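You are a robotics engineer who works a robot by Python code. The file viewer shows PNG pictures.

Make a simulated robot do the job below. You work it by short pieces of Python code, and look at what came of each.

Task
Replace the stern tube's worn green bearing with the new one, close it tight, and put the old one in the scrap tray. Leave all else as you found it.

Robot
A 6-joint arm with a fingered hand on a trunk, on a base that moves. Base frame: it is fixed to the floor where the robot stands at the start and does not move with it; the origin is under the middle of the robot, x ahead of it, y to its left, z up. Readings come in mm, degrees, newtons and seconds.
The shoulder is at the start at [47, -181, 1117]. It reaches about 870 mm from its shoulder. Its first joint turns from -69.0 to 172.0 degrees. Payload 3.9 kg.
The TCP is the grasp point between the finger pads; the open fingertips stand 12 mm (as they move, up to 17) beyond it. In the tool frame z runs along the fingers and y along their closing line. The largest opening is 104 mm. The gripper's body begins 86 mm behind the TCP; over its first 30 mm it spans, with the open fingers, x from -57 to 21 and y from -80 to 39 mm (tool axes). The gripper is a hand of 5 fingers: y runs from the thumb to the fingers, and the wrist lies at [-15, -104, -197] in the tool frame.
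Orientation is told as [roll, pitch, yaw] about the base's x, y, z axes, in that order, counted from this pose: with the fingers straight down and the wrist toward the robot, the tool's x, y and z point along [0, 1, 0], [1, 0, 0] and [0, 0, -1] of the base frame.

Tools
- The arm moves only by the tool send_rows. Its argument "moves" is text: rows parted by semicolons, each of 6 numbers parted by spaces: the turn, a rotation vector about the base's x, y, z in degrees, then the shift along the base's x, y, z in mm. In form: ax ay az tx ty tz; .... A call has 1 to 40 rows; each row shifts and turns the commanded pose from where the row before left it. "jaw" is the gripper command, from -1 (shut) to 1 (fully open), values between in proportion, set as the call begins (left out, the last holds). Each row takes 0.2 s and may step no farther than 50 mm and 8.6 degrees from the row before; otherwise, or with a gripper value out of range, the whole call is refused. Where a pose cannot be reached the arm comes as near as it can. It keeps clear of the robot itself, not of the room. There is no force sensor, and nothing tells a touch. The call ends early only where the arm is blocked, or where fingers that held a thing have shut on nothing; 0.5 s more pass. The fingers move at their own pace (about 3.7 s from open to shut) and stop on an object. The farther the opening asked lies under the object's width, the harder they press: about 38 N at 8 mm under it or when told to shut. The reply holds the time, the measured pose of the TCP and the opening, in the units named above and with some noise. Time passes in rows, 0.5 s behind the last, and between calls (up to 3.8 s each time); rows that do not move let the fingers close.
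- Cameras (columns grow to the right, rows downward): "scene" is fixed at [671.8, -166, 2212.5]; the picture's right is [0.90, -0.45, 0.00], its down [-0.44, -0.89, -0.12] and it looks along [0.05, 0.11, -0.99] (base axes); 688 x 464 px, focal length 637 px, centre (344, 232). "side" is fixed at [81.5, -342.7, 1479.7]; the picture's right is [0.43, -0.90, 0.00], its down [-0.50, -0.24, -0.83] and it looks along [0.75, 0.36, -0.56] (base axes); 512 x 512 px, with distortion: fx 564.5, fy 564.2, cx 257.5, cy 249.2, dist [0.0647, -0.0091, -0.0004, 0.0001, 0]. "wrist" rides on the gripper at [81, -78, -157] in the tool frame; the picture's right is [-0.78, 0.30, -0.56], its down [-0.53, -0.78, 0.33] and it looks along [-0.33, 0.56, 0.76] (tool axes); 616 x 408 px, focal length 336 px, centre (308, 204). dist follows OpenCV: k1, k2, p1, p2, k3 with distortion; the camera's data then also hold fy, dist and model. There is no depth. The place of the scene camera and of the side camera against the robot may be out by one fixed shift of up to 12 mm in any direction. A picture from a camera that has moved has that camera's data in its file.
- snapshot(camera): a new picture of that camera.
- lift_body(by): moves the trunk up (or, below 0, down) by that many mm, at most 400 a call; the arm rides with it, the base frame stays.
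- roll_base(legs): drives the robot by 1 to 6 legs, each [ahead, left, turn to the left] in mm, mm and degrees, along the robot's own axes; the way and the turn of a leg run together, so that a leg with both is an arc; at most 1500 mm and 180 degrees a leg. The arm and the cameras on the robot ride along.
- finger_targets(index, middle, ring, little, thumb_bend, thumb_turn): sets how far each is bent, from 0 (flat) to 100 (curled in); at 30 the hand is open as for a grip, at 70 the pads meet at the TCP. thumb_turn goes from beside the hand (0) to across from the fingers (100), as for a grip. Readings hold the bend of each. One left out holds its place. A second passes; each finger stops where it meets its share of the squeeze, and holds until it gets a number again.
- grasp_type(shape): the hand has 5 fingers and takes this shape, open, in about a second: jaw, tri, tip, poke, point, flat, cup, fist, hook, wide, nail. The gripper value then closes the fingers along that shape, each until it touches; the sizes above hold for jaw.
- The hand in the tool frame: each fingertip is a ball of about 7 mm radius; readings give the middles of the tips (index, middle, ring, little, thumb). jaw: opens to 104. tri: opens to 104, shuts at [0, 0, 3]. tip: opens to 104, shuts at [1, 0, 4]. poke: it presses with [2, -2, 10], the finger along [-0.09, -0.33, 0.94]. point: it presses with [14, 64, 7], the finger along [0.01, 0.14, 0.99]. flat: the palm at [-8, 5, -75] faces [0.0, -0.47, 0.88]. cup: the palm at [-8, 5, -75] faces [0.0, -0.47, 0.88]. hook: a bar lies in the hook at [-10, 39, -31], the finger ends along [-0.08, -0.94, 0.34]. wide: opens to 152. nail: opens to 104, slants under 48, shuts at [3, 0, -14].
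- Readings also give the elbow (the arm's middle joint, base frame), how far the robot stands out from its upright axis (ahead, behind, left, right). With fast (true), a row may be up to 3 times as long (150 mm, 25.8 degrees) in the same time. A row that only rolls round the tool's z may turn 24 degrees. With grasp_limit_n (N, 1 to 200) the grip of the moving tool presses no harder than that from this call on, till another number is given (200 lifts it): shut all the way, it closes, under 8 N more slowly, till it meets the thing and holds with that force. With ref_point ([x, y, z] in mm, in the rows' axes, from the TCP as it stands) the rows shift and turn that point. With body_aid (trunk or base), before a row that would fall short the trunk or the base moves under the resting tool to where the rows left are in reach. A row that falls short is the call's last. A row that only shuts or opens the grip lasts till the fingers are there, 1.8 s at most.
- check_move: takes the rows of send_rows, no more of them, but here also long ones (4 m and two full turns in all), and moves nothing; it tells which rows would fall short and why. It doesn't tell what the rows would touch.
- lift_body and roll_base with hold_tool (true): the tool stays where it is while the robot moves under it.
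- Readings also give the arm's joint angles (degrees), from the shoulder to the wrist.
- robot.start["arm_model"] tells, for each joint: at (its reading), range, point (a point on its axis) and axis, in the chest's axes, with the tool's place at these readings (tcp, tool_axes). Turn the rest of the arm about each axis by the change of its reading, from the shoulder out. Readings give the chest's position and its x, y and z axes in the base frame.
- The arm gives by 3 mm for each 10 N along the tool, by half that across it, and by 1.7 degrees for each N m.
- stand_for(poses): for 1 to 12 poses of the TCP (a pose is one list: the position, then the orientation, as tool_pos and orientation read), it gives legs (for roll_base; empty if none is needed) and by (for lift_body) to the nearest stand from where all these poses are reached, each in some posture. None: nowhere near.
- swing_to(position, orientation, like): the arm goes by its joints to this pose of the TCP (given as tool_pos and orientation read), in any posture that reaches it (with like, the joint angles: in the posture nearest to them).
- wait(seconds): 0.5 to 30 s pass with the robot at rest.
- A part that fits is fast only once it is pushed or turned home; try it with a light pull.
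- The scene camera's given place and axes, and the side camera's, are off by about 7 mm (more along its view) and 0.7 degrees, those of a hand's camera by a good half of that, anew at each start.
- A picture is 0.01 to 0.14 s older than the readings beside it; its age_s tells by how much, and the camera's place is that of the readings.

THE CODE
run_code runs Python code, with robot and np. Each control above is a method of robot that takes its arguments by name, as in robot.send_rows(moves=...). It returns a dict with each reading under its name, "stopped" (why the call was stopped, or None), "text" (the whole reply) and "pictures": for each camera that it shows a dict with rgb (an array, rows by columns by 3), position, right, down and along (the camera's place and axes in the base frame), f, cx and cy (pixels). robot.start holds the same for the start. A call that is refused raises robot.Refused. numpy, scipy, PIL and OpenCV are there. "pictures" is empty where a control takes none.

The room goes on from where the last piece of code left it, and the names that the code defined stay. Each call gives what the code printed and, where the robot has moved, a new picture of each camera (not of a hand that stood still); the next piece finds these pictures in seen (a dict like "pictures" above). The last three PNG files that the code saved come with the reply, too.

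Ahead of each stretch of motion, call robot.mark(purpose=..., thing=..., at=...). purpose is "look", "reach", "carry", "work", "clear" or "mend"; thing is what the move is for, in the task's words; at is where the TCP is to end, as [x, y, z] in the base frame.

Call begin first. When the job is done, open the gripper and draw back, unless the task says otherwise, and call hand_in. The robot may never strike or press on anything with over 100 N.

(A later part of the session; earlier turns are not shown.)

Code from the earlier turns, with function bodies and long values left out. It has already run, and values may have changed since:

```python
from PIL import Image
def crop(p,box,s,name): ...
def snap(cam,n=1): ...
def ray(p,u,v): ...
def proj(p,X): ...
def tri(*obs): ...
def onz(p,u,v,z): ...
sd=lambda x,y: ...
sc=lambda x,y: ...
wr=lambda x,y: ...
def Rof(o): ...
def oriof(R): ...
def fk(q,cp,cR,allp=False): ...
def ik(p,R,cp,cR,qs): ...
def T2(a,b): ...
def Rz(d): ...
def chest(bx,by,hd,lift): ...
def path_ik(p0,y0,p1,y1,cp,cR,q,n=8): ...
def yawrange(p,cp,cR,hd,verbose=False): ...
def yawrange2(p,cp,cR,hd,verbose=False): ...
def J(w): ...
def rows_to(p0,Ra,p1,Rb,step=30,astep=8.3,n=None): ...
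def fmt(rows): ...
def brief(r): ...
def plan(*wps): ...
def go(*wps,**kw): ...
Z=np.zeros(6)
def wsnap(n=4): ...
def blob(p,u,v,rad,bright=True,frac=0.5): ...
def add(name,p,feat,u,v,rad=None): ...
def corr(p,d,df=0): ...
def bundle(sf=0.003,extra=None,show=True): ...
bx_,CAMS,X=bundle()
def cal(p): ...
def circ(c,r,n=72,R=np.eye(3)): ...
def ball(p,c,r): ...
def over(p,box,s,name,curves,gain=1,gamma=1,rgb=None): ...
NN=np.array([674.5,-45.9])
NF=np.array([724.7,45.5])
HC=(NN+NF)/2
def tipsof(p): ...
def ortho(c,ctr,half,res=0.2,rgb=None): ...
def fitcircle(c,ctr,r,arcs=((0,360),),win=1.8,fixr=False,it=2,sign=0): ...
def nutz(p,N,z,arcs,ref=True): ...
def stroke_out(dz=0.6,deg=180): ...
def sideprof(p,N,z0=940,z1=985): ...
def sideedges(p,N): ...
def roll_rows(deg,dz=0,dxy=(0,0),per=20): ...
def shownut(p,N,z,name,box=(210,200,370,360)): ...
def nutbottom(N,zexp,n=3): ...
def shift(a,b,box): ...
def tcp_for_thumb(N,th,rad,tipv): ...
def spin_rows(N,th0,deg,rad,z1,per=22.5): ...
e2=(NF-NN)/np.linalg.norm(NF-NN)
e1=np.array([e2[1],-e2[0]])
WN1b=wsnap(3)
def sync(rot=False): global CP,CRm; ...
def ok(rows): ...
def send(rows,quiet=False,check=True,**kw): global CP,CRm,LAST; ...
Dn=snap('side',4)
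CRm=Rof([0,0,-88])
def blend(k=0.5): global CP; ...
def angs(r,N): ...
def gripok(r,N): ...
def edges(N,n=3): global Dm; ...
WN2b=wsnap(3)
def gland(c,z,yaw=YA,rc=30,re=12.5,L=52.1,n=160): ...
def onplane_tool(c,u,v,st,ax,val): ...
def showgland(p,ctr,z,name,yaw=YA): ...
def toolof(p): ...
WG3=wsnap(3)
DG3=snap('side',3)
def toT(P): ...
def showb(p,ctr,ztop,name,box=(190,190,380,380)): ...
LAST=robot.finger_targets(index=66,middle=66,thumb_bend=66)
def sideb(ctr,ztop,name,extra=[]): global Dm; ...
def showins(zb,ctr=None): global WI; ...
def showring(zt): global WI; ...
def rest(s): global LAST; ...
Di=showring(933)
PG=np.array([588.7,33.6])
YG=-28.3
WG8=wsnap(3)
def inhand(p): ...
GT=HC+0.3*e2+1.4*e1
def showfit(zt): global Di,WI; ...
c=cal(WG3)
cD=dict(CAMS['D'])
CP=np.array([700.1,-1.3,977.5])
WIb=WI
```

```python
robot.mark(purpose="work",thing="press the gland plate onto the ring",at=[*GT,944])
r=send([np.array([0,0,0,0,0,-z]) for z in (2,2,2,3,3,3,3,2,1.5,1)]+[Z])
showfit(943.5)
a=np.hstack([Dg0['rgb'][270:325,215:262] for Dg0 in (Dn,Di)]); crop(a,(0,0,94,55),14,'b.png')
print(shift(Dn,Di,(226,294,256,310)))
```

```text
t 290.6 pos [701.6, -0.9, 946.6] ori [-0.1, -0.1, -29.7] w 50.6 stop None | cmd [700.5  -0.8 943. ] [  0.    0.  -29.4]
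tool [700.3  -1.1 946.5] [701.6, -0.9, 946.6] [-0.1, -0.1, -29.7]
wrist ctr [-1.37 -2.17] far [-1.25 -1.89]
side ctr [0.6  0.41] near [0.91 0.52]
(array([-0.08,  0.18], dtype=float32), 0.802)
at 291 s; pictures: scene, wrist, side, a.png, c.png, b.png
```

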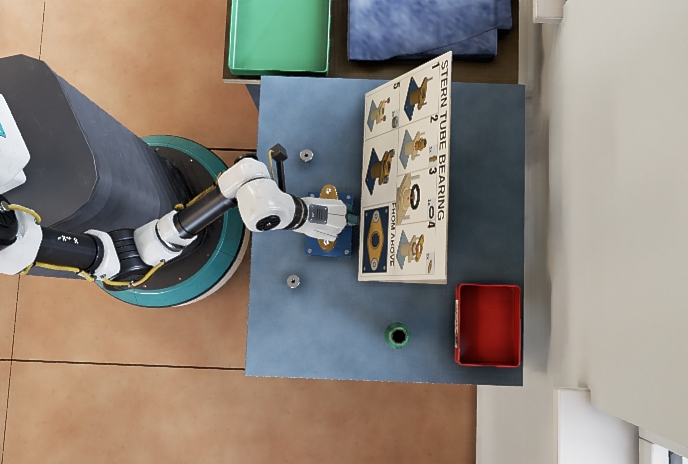

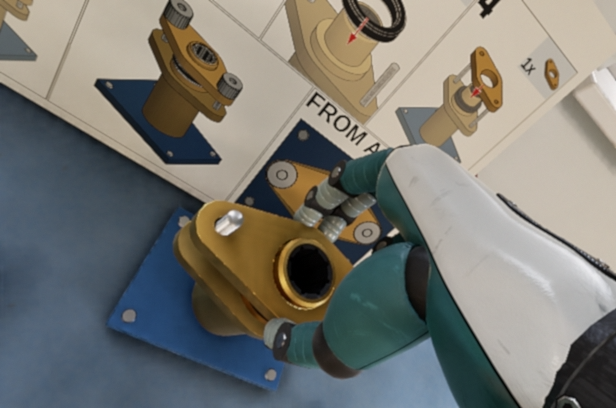

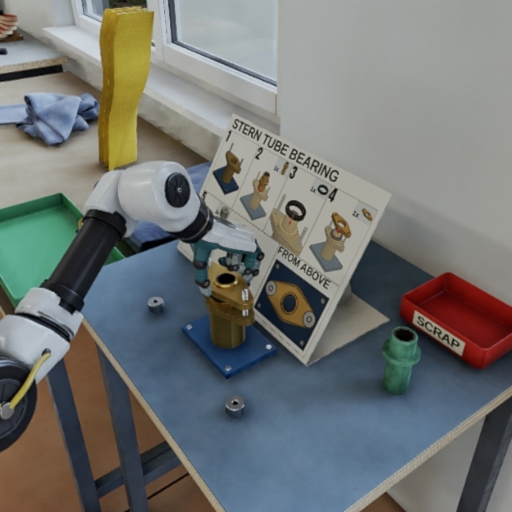

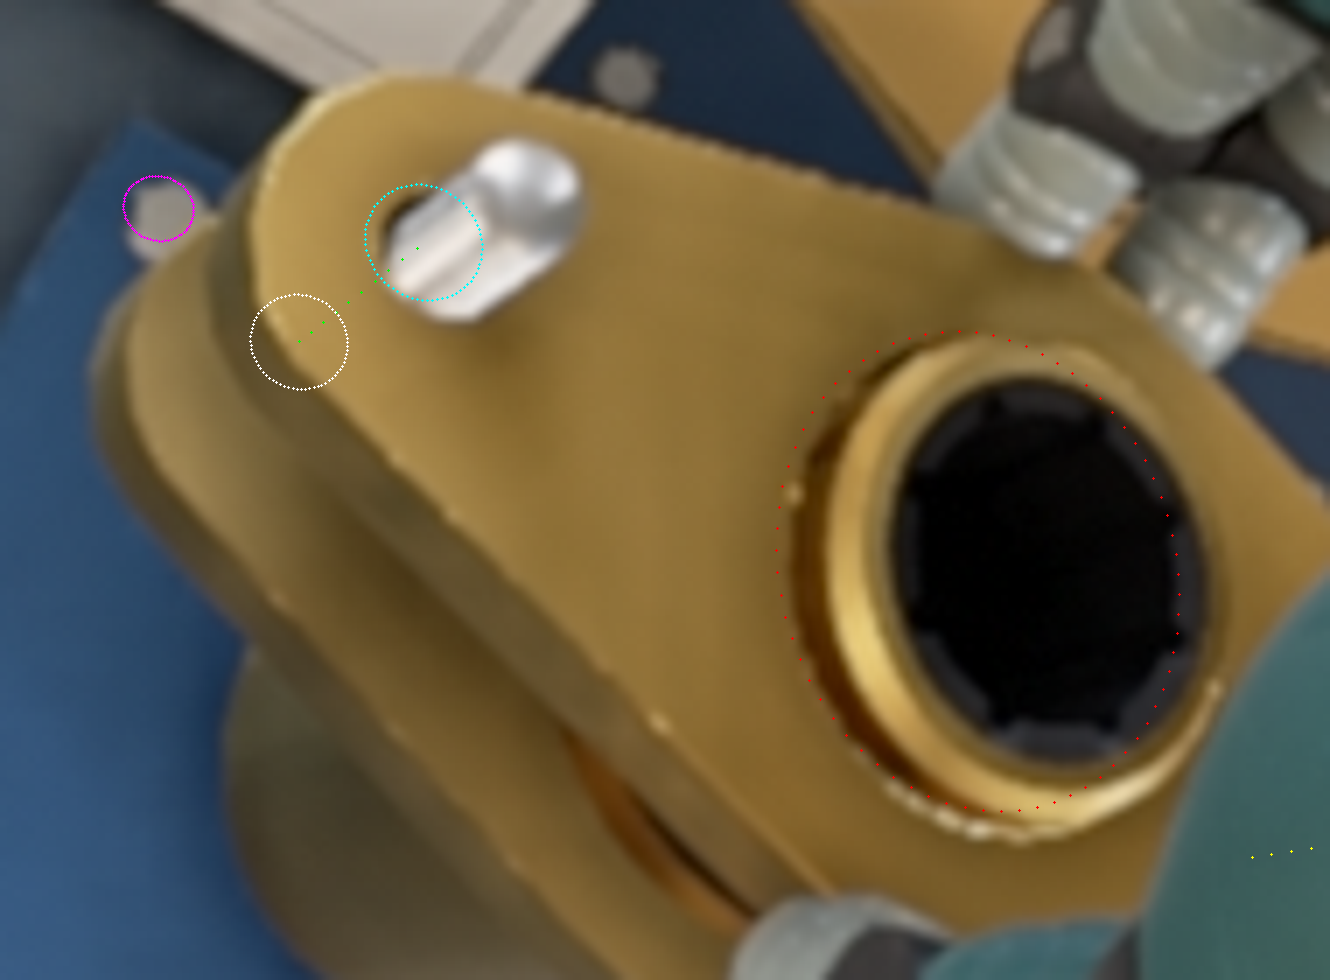

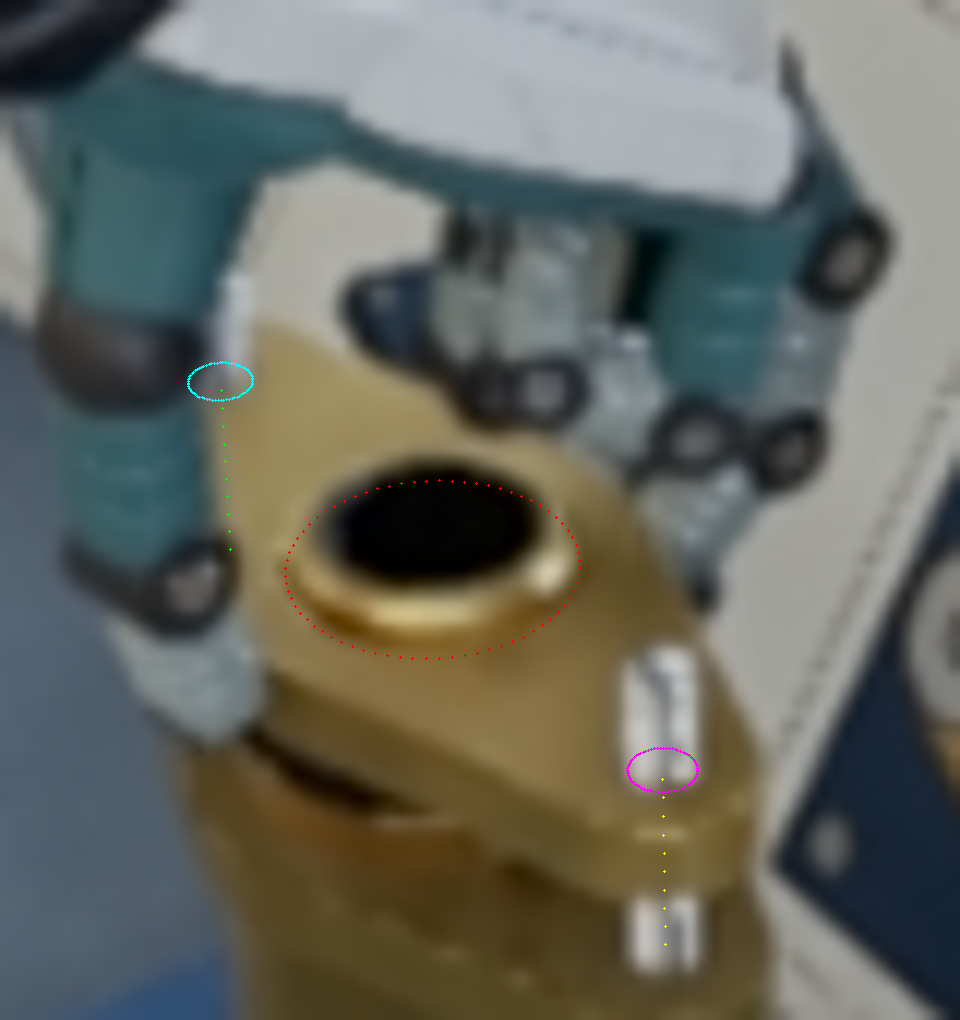

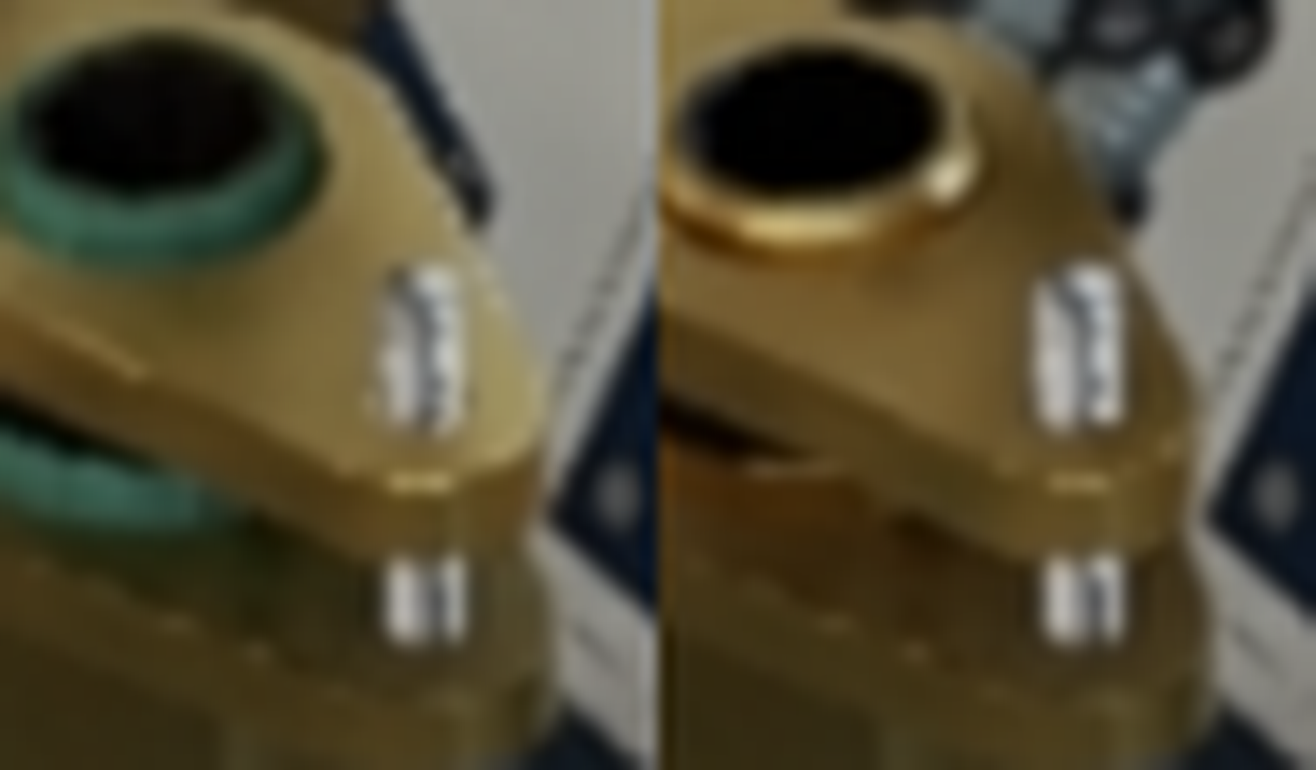

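```python
import inspect
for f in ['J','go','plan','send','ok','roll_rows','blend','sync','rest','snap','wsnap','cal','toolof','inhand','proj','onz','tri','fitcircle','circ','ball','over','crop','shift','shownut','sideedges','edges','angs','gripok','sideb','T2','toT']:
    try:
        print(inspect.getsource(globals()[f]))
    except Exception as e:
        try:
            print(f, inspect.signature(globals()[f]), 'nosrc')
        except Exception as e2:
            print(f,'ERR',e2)
print(CP,CRm)
print(LAST['text'])
```

```text
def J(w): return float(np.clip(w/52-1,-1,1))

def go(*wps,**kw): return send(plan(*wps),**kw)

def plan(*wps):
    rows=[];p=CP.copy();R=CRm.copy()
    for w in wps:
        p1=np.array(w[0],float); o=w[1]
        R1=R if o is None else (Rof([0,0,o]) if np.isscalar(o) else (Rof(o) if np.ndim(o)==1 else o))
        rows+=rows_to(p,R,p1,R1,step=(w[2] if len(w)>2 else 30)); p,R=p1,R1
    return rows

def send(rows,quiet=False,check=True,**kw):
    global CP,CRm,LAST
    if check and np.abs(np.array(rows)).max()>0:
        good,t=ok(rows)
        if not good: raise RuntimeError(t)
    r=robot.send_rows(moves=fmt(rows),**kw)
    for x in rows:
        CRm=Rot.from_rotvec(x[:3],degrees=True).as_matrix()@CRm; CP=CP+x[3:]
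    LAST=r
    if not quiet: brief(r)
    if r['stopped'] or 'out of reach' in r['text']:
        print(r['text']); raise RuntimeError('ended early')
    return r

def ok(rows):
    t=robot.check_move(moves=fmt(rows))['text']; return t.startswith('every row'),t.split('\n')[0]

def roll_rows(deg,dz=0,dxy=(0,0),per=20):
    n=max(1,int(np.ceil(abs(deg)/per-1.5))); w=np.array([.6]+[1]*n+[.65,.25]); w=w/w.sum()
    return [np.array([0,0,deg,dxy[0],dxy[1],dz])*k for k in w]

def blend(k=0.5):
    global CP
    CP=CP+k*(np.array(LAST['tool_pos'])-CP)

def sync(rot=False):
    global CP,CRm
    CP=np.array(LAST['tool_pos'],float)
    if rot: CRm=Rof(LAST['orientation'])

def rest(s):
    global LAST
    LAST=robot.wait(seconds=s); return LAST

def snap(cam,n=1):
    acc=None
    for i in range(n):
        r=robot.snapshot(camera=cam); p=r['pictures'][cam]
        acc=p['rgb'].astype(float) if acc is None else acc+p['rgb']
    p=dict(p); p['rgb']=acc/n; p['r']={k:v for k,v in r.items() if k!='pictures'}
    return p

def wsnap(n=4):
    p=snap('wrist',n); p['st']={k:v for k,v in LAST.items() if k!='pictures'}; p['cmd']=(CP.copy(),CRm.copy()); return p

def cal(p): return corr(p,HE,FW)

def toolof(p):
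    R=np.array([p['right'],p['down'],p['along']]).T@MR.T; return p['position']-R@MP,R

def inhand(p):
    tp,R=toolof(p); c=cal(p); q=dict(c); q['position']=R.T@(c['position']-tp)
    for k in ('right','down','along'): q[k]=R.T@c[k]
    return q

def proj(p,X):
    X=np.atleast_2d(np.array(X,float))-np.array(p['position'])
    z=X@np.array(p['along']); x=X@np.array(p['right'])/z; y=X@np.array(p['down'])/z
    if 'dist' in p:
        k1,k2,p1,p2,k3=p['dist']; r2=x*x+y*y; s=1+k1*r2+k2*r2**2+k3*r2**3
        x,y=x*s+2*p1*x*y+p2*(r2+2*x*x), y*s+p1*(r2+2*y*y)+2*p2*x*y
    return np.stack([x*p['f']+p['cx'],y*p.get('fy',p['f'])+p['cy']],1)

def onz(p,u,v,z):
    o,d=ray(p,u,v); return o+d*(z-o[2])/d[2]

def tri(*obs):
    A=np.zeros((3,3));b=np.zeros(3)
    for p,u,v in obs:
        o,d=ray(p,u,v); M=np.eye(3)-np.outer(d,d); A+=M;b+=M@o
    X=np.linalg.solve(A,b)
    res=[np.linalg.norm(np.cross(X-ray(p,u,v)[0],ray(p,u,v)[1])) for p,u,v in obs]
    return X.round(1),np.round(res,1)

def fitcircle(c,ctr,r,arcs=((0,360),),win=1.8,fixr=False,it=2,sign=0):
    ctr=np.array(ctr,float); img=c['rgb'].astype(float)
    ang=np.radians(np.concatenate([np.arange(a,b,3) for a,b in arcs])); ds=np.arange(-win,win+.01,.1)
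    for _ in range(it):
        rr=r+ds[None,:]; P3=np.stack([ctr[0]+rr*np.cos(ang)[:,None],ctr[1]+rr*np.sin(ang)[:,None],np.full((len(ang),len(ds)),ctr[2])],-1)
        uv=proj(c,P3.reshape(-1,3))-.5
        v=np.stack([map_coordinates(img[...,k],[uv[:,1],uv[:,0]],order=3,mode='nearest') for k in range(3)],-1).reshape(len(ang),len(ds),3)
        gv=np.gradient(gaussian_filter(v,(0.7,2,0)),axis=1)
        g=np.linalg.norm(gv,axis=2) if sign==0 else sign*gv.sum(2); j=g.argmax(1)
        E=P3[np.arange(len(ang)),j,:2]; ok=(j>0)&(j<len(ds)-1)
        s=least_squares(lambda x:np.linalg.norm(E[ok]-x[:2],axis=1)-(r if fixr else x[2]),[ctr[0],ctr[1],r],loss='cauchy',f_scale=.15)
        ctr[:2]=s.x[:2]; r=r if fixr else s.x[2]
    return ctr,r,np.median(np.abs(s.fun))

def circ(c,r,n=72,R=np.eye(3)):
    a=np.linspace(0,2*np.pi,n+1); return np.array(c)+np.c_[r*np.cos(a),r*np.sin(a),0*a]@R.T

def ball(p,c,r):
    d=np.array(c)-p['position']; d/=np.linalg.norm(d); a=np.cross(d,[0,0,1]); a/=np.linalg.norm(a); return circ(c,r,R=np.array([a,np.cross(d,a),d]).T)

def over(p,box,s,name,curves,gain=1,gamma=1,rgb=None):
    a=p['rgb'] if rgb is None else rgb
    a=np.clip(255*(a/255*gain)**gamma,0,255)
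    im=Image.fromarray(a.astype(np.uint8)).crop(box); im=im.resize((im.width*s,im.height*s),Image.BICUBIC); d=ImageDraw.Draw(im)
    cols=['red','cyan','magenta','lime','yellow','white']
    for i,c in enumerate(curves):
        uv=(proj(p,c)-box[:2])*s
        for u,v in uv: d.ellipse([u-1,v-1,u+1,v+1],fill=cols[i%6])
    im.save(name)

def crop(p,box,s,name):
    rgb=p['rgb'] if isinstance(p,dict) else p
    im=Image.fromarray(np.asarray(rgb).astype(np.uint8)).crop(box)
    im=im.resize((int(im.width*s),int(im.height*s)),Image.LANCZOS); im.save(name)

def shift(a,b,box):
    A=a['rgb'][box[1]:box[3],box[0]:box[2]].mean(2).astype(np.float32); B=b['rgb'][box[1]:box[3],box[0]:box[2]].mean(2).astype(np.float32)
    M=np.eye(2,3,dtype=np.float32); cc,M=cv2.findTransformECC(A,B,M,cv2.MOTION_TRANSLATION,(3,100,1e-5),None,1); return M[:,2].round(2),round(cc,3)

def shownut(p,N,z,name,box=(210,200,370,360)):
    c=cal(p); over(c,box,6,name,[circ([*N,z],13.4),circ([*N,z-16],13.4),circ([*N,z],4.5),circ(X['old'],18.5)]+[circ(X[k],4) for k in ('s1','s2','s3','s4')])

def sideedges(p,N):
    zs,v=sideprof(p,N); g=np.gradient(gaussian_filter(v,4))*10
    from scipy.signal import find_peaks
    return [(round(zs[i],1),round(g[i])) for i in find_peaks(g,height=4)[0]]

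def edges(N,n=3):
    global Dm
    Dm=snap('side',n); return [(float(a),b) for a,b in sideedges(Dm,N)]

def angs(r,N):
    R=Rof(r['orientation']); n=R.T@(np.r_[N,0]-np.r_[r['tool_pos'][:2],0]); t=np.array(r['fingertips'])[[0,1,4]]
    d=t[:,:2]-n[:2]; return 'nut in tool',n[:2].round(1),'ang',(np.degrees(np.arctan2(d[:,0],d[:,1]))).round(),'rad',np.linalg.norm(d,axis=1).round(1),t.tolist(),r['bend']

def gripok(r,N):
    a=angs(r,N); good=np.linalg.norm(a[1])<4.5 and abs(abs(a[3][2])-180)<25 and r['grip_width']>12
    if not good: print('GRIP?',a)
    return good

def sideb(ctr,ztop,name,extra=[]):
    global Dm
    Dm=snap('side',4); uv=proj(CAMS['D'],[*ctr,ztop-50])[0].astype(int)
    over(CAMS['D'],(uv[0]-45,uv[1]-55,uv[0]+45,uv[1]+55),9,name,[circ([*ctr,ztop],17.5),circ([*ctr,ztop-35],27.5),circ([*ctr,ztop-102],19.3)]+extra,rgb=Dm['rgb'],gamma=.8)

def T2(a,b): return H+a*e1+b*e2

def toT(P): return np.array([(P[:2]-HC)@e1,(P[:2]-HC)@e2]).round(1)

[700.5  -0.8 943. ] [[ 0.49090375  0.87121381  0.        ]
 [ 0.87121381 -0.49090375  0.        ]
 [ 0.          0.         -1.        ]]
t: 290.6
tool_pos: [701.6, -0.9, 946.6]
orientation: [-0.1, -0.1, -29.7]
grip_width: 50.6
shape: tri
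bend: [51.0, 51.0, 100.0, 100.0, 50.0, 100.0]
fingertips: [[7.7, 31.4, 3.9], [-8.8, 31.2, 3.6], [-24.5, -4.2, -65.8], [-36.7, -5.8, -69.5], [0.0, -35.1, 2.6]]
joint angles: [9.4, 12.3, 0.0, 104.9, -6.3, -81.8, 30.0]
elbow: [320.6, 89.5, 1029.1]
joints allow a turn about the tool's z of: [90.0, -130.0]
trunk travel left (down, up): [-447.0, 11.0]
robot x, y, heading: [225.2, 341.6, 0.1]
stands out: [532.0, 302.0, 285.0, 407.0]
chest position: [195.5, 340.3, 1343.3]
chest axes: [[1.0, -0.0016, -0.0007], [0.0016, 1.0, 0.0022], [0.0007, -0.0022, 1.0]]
at 291 s; pictures: none, as the robot has not moved
```

```python
S=snap('scene',4); Dd=snap('side',4); W=wsnap(3)
crop(S,(180,60,560,420),3,'s.png'); crop(Dd,(0,0,512,512),2,'d.png')
for nm,p,P in (('n1',WN1b,(574,-79)),('n2',WN2b,(722,158.5))):
    c=cal(p)
    print(nm,p['st']['tool_pos'],p['st']['orientation'],proj(c,[*P,837.5]))
    print(fitcircle(c,[*P,837.5],4.4,win=2.5,it=3))
print(Rof([0,0,0]))
```

```text
n1 [575.7, -78.0, 835.2] [0.0, 0.2, -35.1] [[306.73600629 268.68473231]]
(array([572.86411536, -77.26184139, 837.5       ]), np.float64(3.91320581496262), np.float64(0.09622178562191541))
n2 [722.9, 158.1, 835.5] [0.2, 0.0, 19.9] [[303.23307362 266.54364402]]
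(array([720.89515645, 158.02950661, 837.5       ]), np.float64(3.9513500133084567), np.float64(0.09767947123488296))
[[ 0.  1.  0.]
 [ 1.  0.  0.]
 [ 0.  0. -1.]]
at 291 s; pictures: s.png, d.png
```

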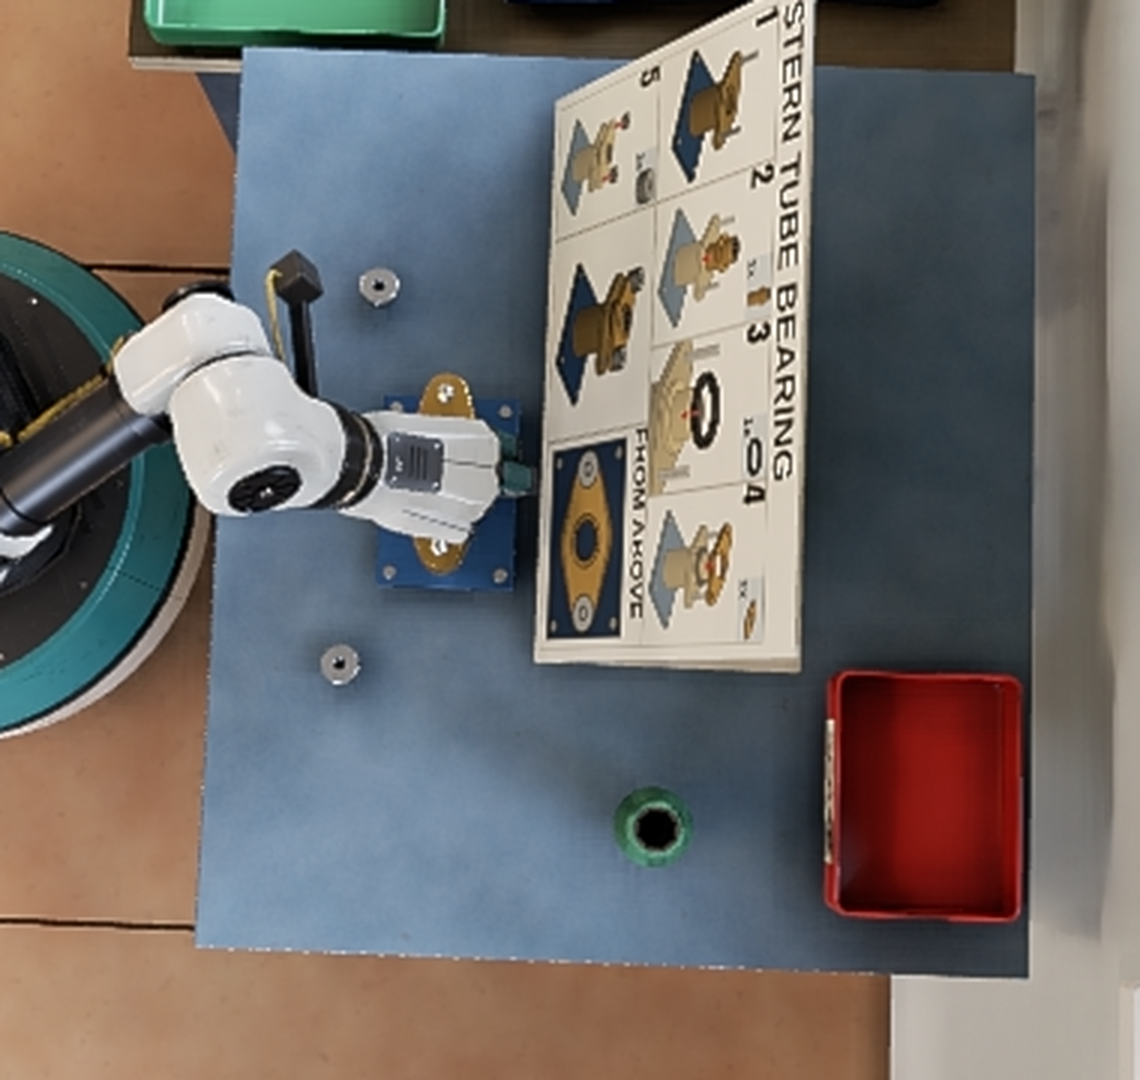

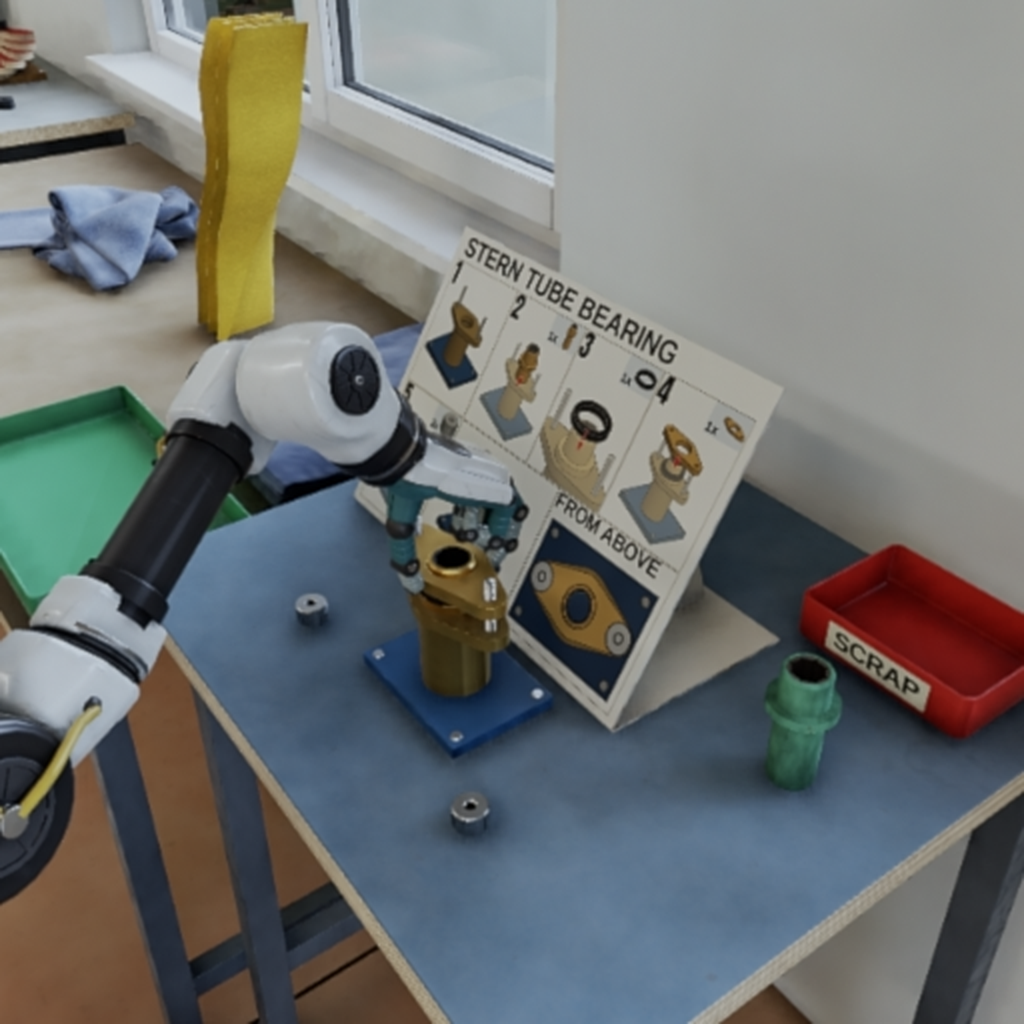

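```python
Sc=dict(CAMS['S']); Sc['rgb']=S['rgb']; Dc=dict(CAMS['D']); Dc['rgb']=Dd['rgb']
ims=[]
for nm,p,P in (('n1',WN1b,(572.9,-77.3)),('n2',WN2b,(720.9,158.0))):
    cur=[circ([*P,837.5],13.4,36),circ([*P,819.5],13.4,36),circ([*P,837.5],4,16)]
    row=[]
    for c,h,s in ((Sc,15,16),(Dc,20,12),(cal(p),60,4)):
        uv=proj(c,[*P,832])[0].astype(int)
        over(c,(uv[0]-h,uv[1]-h,uv[0]+h,uv[1]+h),s,'t.png',cur); row.append(np.array(Image.open('t.png')))
    ims.append(np.hstack(row))
    print(nm,fitcircle(Sc,[*P,837.5],13,win=4,it=3),fitcircle(Dc,[*P,837.5],4,win=3,it=3,sign=1))
Image.fromarray(np.vstack(ims)).save('t.png')
```

```text
n1 (array([574.17787962, -78.92678887, 837.5       ]), np.float64(13.830371106372283), np.float64(0.21565649940201315)) (array([571.51296246, -78.73153992, 837.5       ]), np.float64(3.3567156123985735), np.float64(0.09667739013486032))
n2 (array([722.46101203, 157.15765351, 837.5       ]), np.float64(13.521121581506192), np.float64(0.44410414044358415)) (array([719.12587022, 156.61927933, 837.5       ]), np.float64(3.069176654953922), np.float64(0.19435452642346696))
at 291 s; pictures: t.png
```

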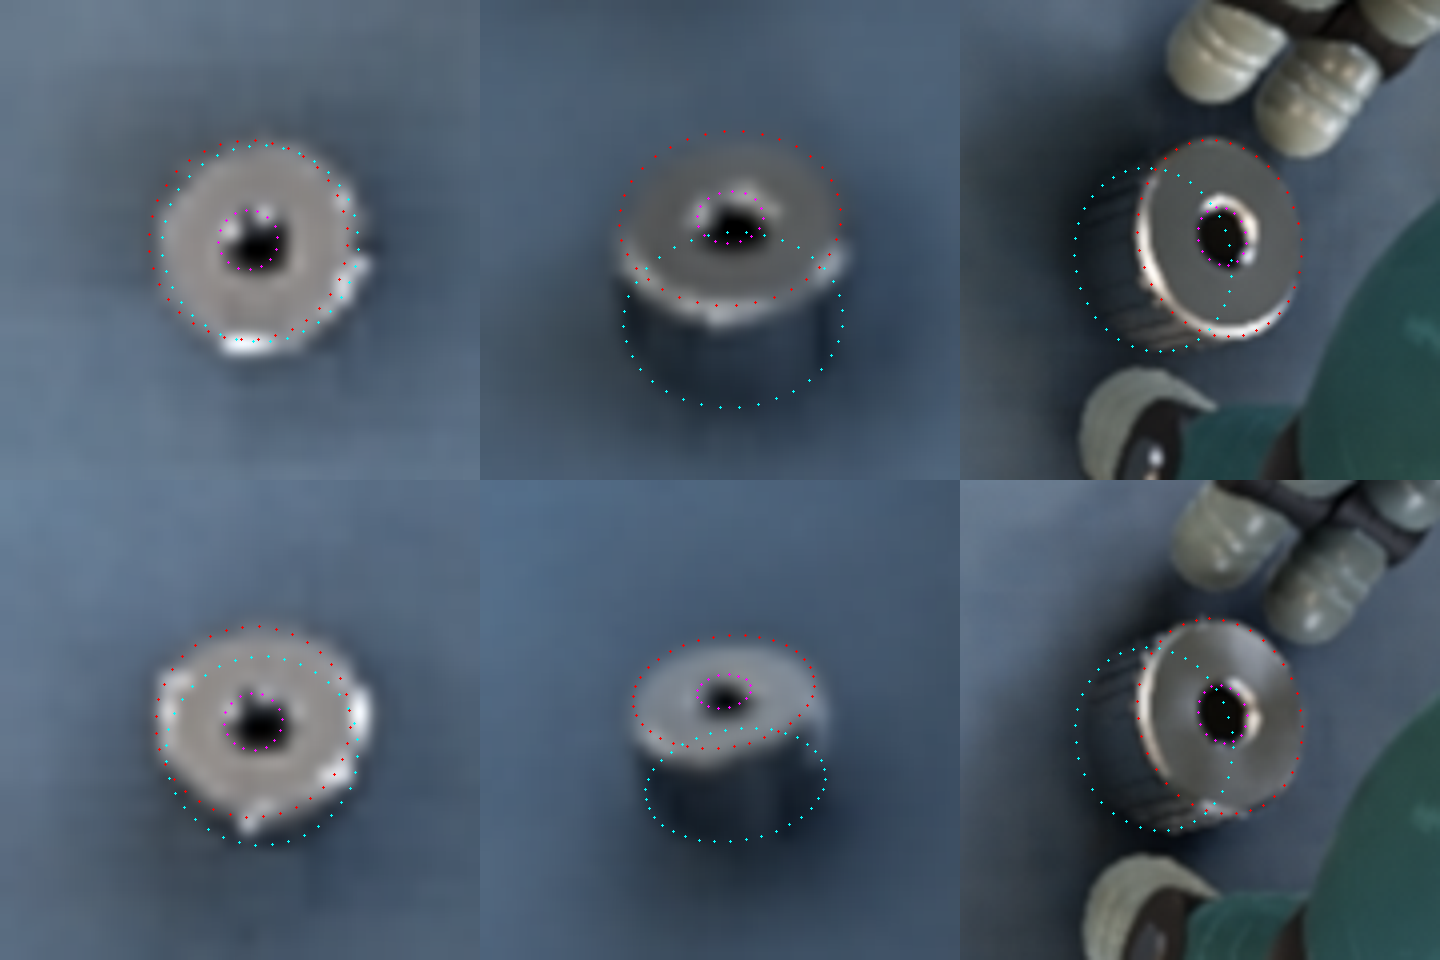

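```python
PN1=np.array([574.0,-78.6]); PN2=np.array([722.2,157.4])
robot.mark(purpose='clear',thing='gland of the stern tube',at=[700.5,-0.8,988])
send([np.array([0,0,0,0,0,2.]),np.array([0,0,0,0,0,1.5]),Z],jaw=J(66))
go(([700.5,-0.8,960],None,14),([700.5,-0.8,988],None,28))
WG=wsnap(2)
robot.mark(purpose='reach',thing='far gland nut',at=[*PN2,834])
go(([716,110,988],5,35),([*PN2,950],20,35),([*PN2,870],20,35),([*PN2,856],20,14),jaw=J(46))
W=wsnap(3); c=cal(W)
uv=proj(c,[*PN2,836])[0].astype(int)
over(c,(uv[0]-70,uv[1]-70,uv[0]+70,uv[1]+70),6,'t.png',[circ([*PN2,836],13.4),circ([*PN2,819],13.4),circ([*PN2,836],4)])
print(fitcircle(c,[*PN2,836],4,win=2.5,it=3))
```

```text
t 291.7 pos [701.1, -1.4, 946.5] ori [-0.2, 0.0, -29.7] w 66.0 stop None | cmd [700.5  -0.8 946.5] [  0.    0.  -29.4]
t 292.6 pos [700.2, 0.0, 986.0] ori [-0.1, 0.0, -29.7] w 66.6 stop None | cmd [700.5  -0.8 988. ] [  0.    0.  -29.4]
t 295.2 pos [722.5, 159.0, 854.1] ori [0.0, 0.2, 19.9] w 46.2 stop None | cmd [722.2 157.4 856. ] [ 0.  0. 20.]
(array([721.24895828, 158.46748355, 836.        ]), np.float64(3.98730746006226), np.float64(0.08081801578260528))
at 295 s; pictures: scene, wrist, side, t.png
```

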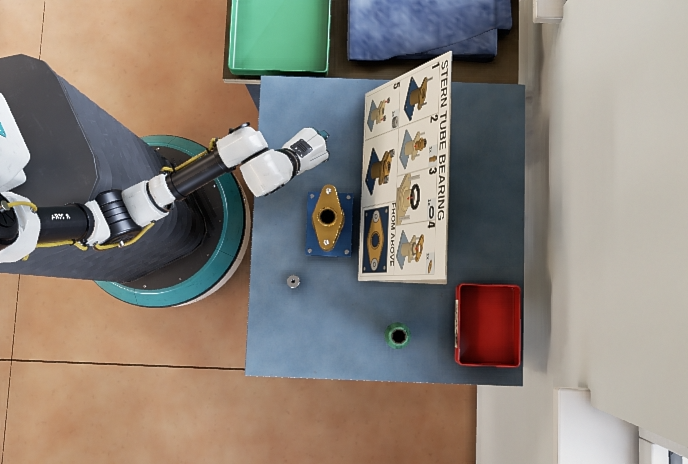

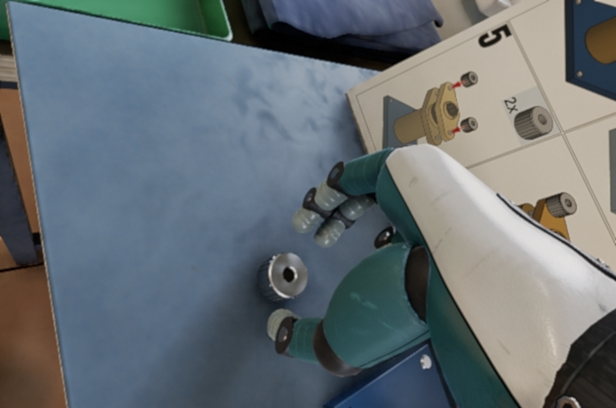

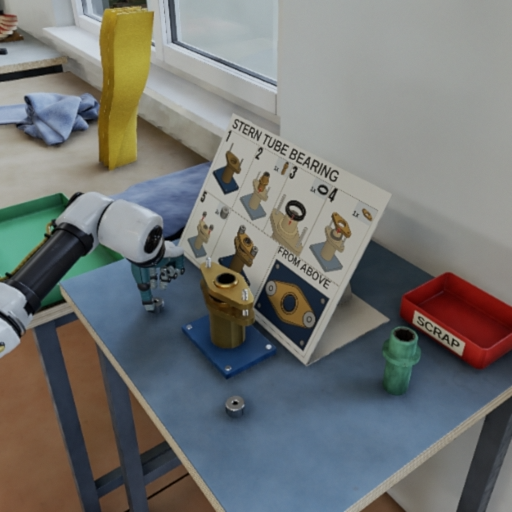

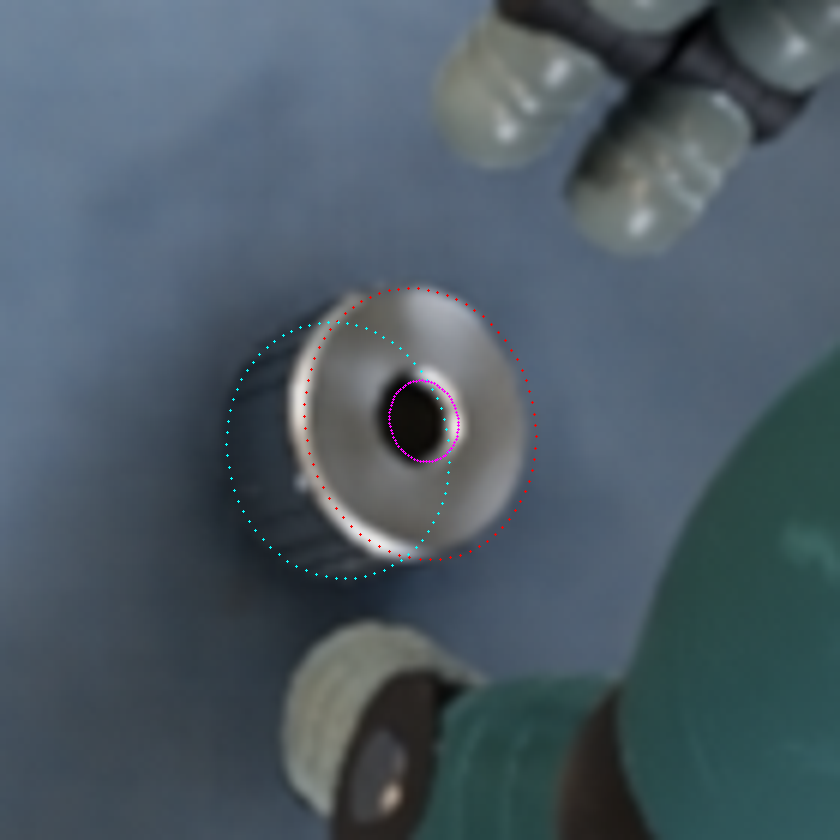

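```python
print(toolof(W)[0])
go(([721.8,157.4,838],20,12),([721.8,157.4,834.5],20,4),jaw=J(38))
send([Z],jaw=J(24),grasp_limit_n=8)
r=send([Z],jaw=J(10),grasp_limit_n=16)
print(angs(r,PN2))
W=wsnap(3); c=cal(W); WA=W
uv=proj(c,[*PN2,836])[0].astype(int)
over(c,(uv[0]-70,uv[1]-70,uv[0]+70,uv[1]+70),6,'t.png',[circ([*PN2,836],13.4),circ([*PN2,819],13.4),circ([*PN2,836],4)])
print(fitcircle(c,[*PN2,836],4,win=2.5,it=3),toolof(W)[0])
```

```text
[722.51763054 158.55021252 852.85564332]
t 296.2 pos [721.7, 157.2, 833.9] ori [0.0, 0.2, 19.9] w 36.9 stop None | cmd [721.8 157.4 834.5] [ 0.  0. 20.]
t 297.4 pos [721.7, 157.0, 833.9] ori [-0.1, 0.1, 19.9] w 26.4 stop None | cmd [721.8 157.4 834.5] [ 0.  0. 20.]
t 298.1 pos [721.8, 157.1, 833.9] ori [-0.1, 0.1, 19.9] w 24.0 stop None | cmd [721.8 157.4 834.5] [ 0.  0. 20.]
('nut in tool', array([0.1, 0.5]), 'ang', array([ 29., -26., 174.]), 'rad', array([19.8, 19.6, 17.6]), [[9.7, 17.8, 4.1], [-8.5, 18.1, 3.4], [1.9, -17.0, 2.5]], [61.0, 63.0, 100.0, 100.0, 61.0, 100.0])
(array([724.09831595, 157.49377831, 836.        ]), np.float64(3.98756844457841), np.float64(0.10056772227269084)) [723.77520804 156.22209765 833.74051244]
at 298 s; pictures: scene, wrist, side, t.png
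```

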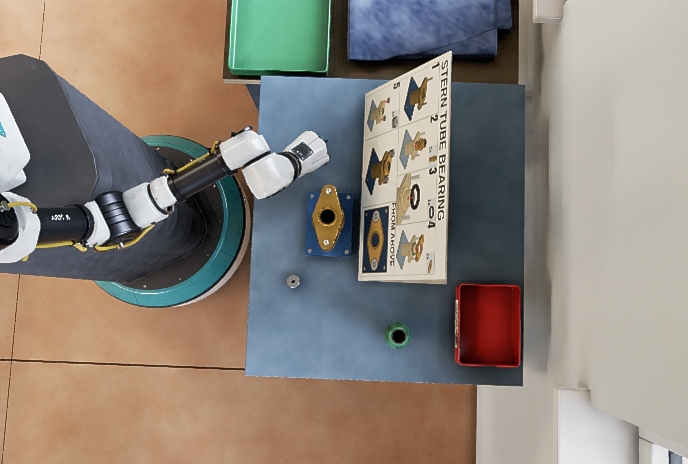

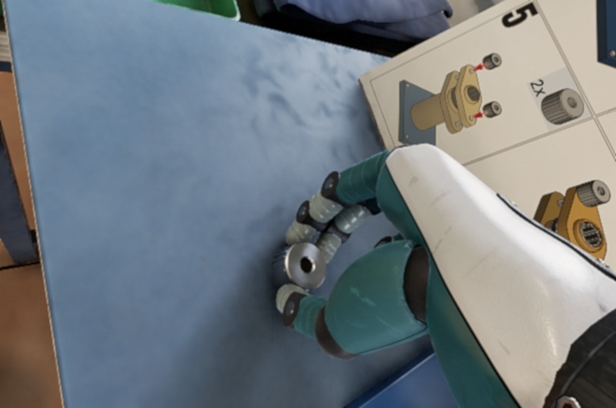

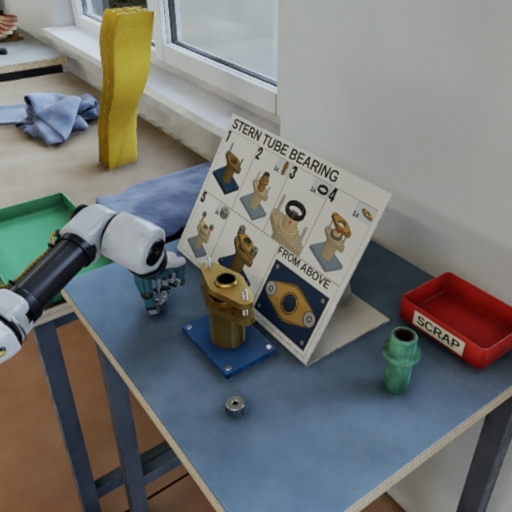

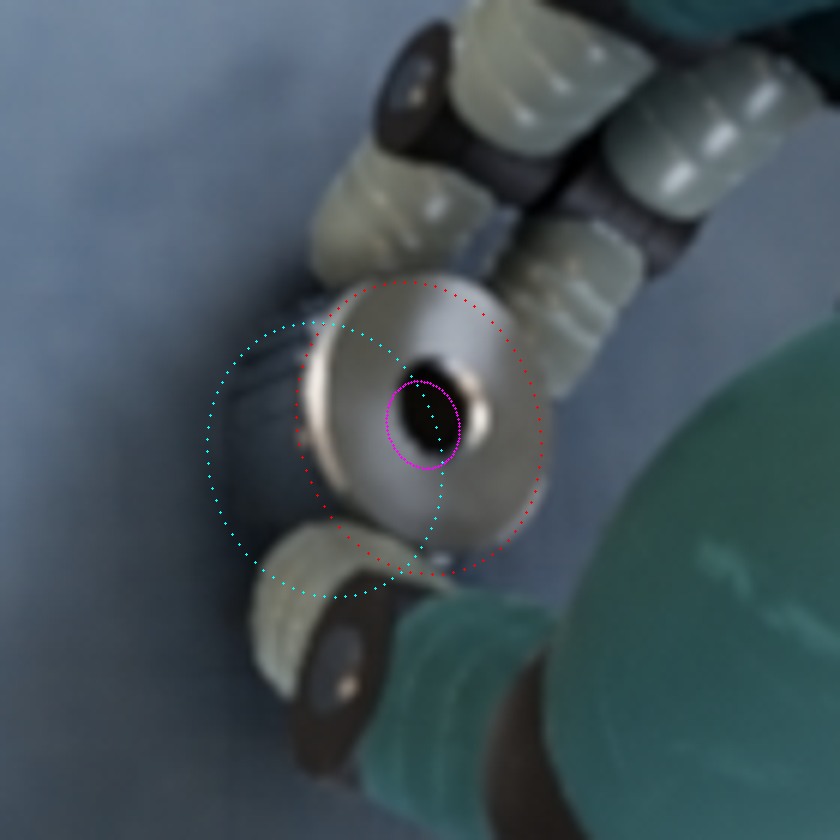

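```python
robot.mark(purpose='carry',thing='far gland nut',at=[*NF,965])
r=go(([721.8,157.4,846],20,12),([721.8,150,985],55,35),([724,110,1003],70,30),([724.5,60,1003],86,25),([*NF,1003],90,10))
print(angs(r,NF))
W=wsnap(3); c=cal(W); WB=W
print(toolof(W)[0],shift(WA,WB,(290,245,325,285)))
h=inhand(W); print('in hand',fitcircle(h,[0.5,0.5,-2],4,win=2.5,it=3))
uv=proj(c,[*NF,975])[0].astype(int)
over(c,(uv[0]-80,uv[1]-80,uv[0]+80,uv[1]+80),6,'t.png',[circ([*NF,960],4),circ([*NF,944],4),circ([*HC,950],19.3)]+[circ(X[k],4) for k in ('s1','s2','s3','s4')])
Dm=snap('side',4); uv=proj(CAMS['D'],[*NF,975])[0].astype(int); tp=toolof(W)[0]
over(CAMS['D'],(uv[0]-35,uv[1]-35,uv[0]+35,uv[1]+35),12,'d.png',[circ([*NF,960],4),circ([*NF,944],4),circ(tp+[0,0,2],13.4),circ(tp+[0,0,-14.5],13.4)],rgb=Dm['rgb'],gamma=.8)
```

```text
t 301.1 pos [725.1, 46.2, 1002.4] ori [-0.1, 0.0, 90.0] w 22.1 stop None | cmd [ 724.7   45.5 1003. ] [ 0.  0. 90.]
('nut in tool', array([ 0.4, -0.7]), 'ang', array([ 27., -27., 175.]), 'rad', array([20.7, 20.3, 16.4]), [[9.7, 17.8, 4.1], [-8.8, 17.4, 2.6], [1.9, -17.0, 2.5]], [62.0, 63.0, 100.0, 100.0, 62.0, 100.0])
[ 726.18679703   47.11164529 1002.26308596] (array([-1.06,  0.92], dtype=float32), 0.614)
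in hand (array([ 1.50636503,  0.56645397, -2.        ]), np.float64(4.026503821067032), np.float64(0.09791604059322911))
at 301 s; pictures: scene, wrist, side, t.png, d.png
```

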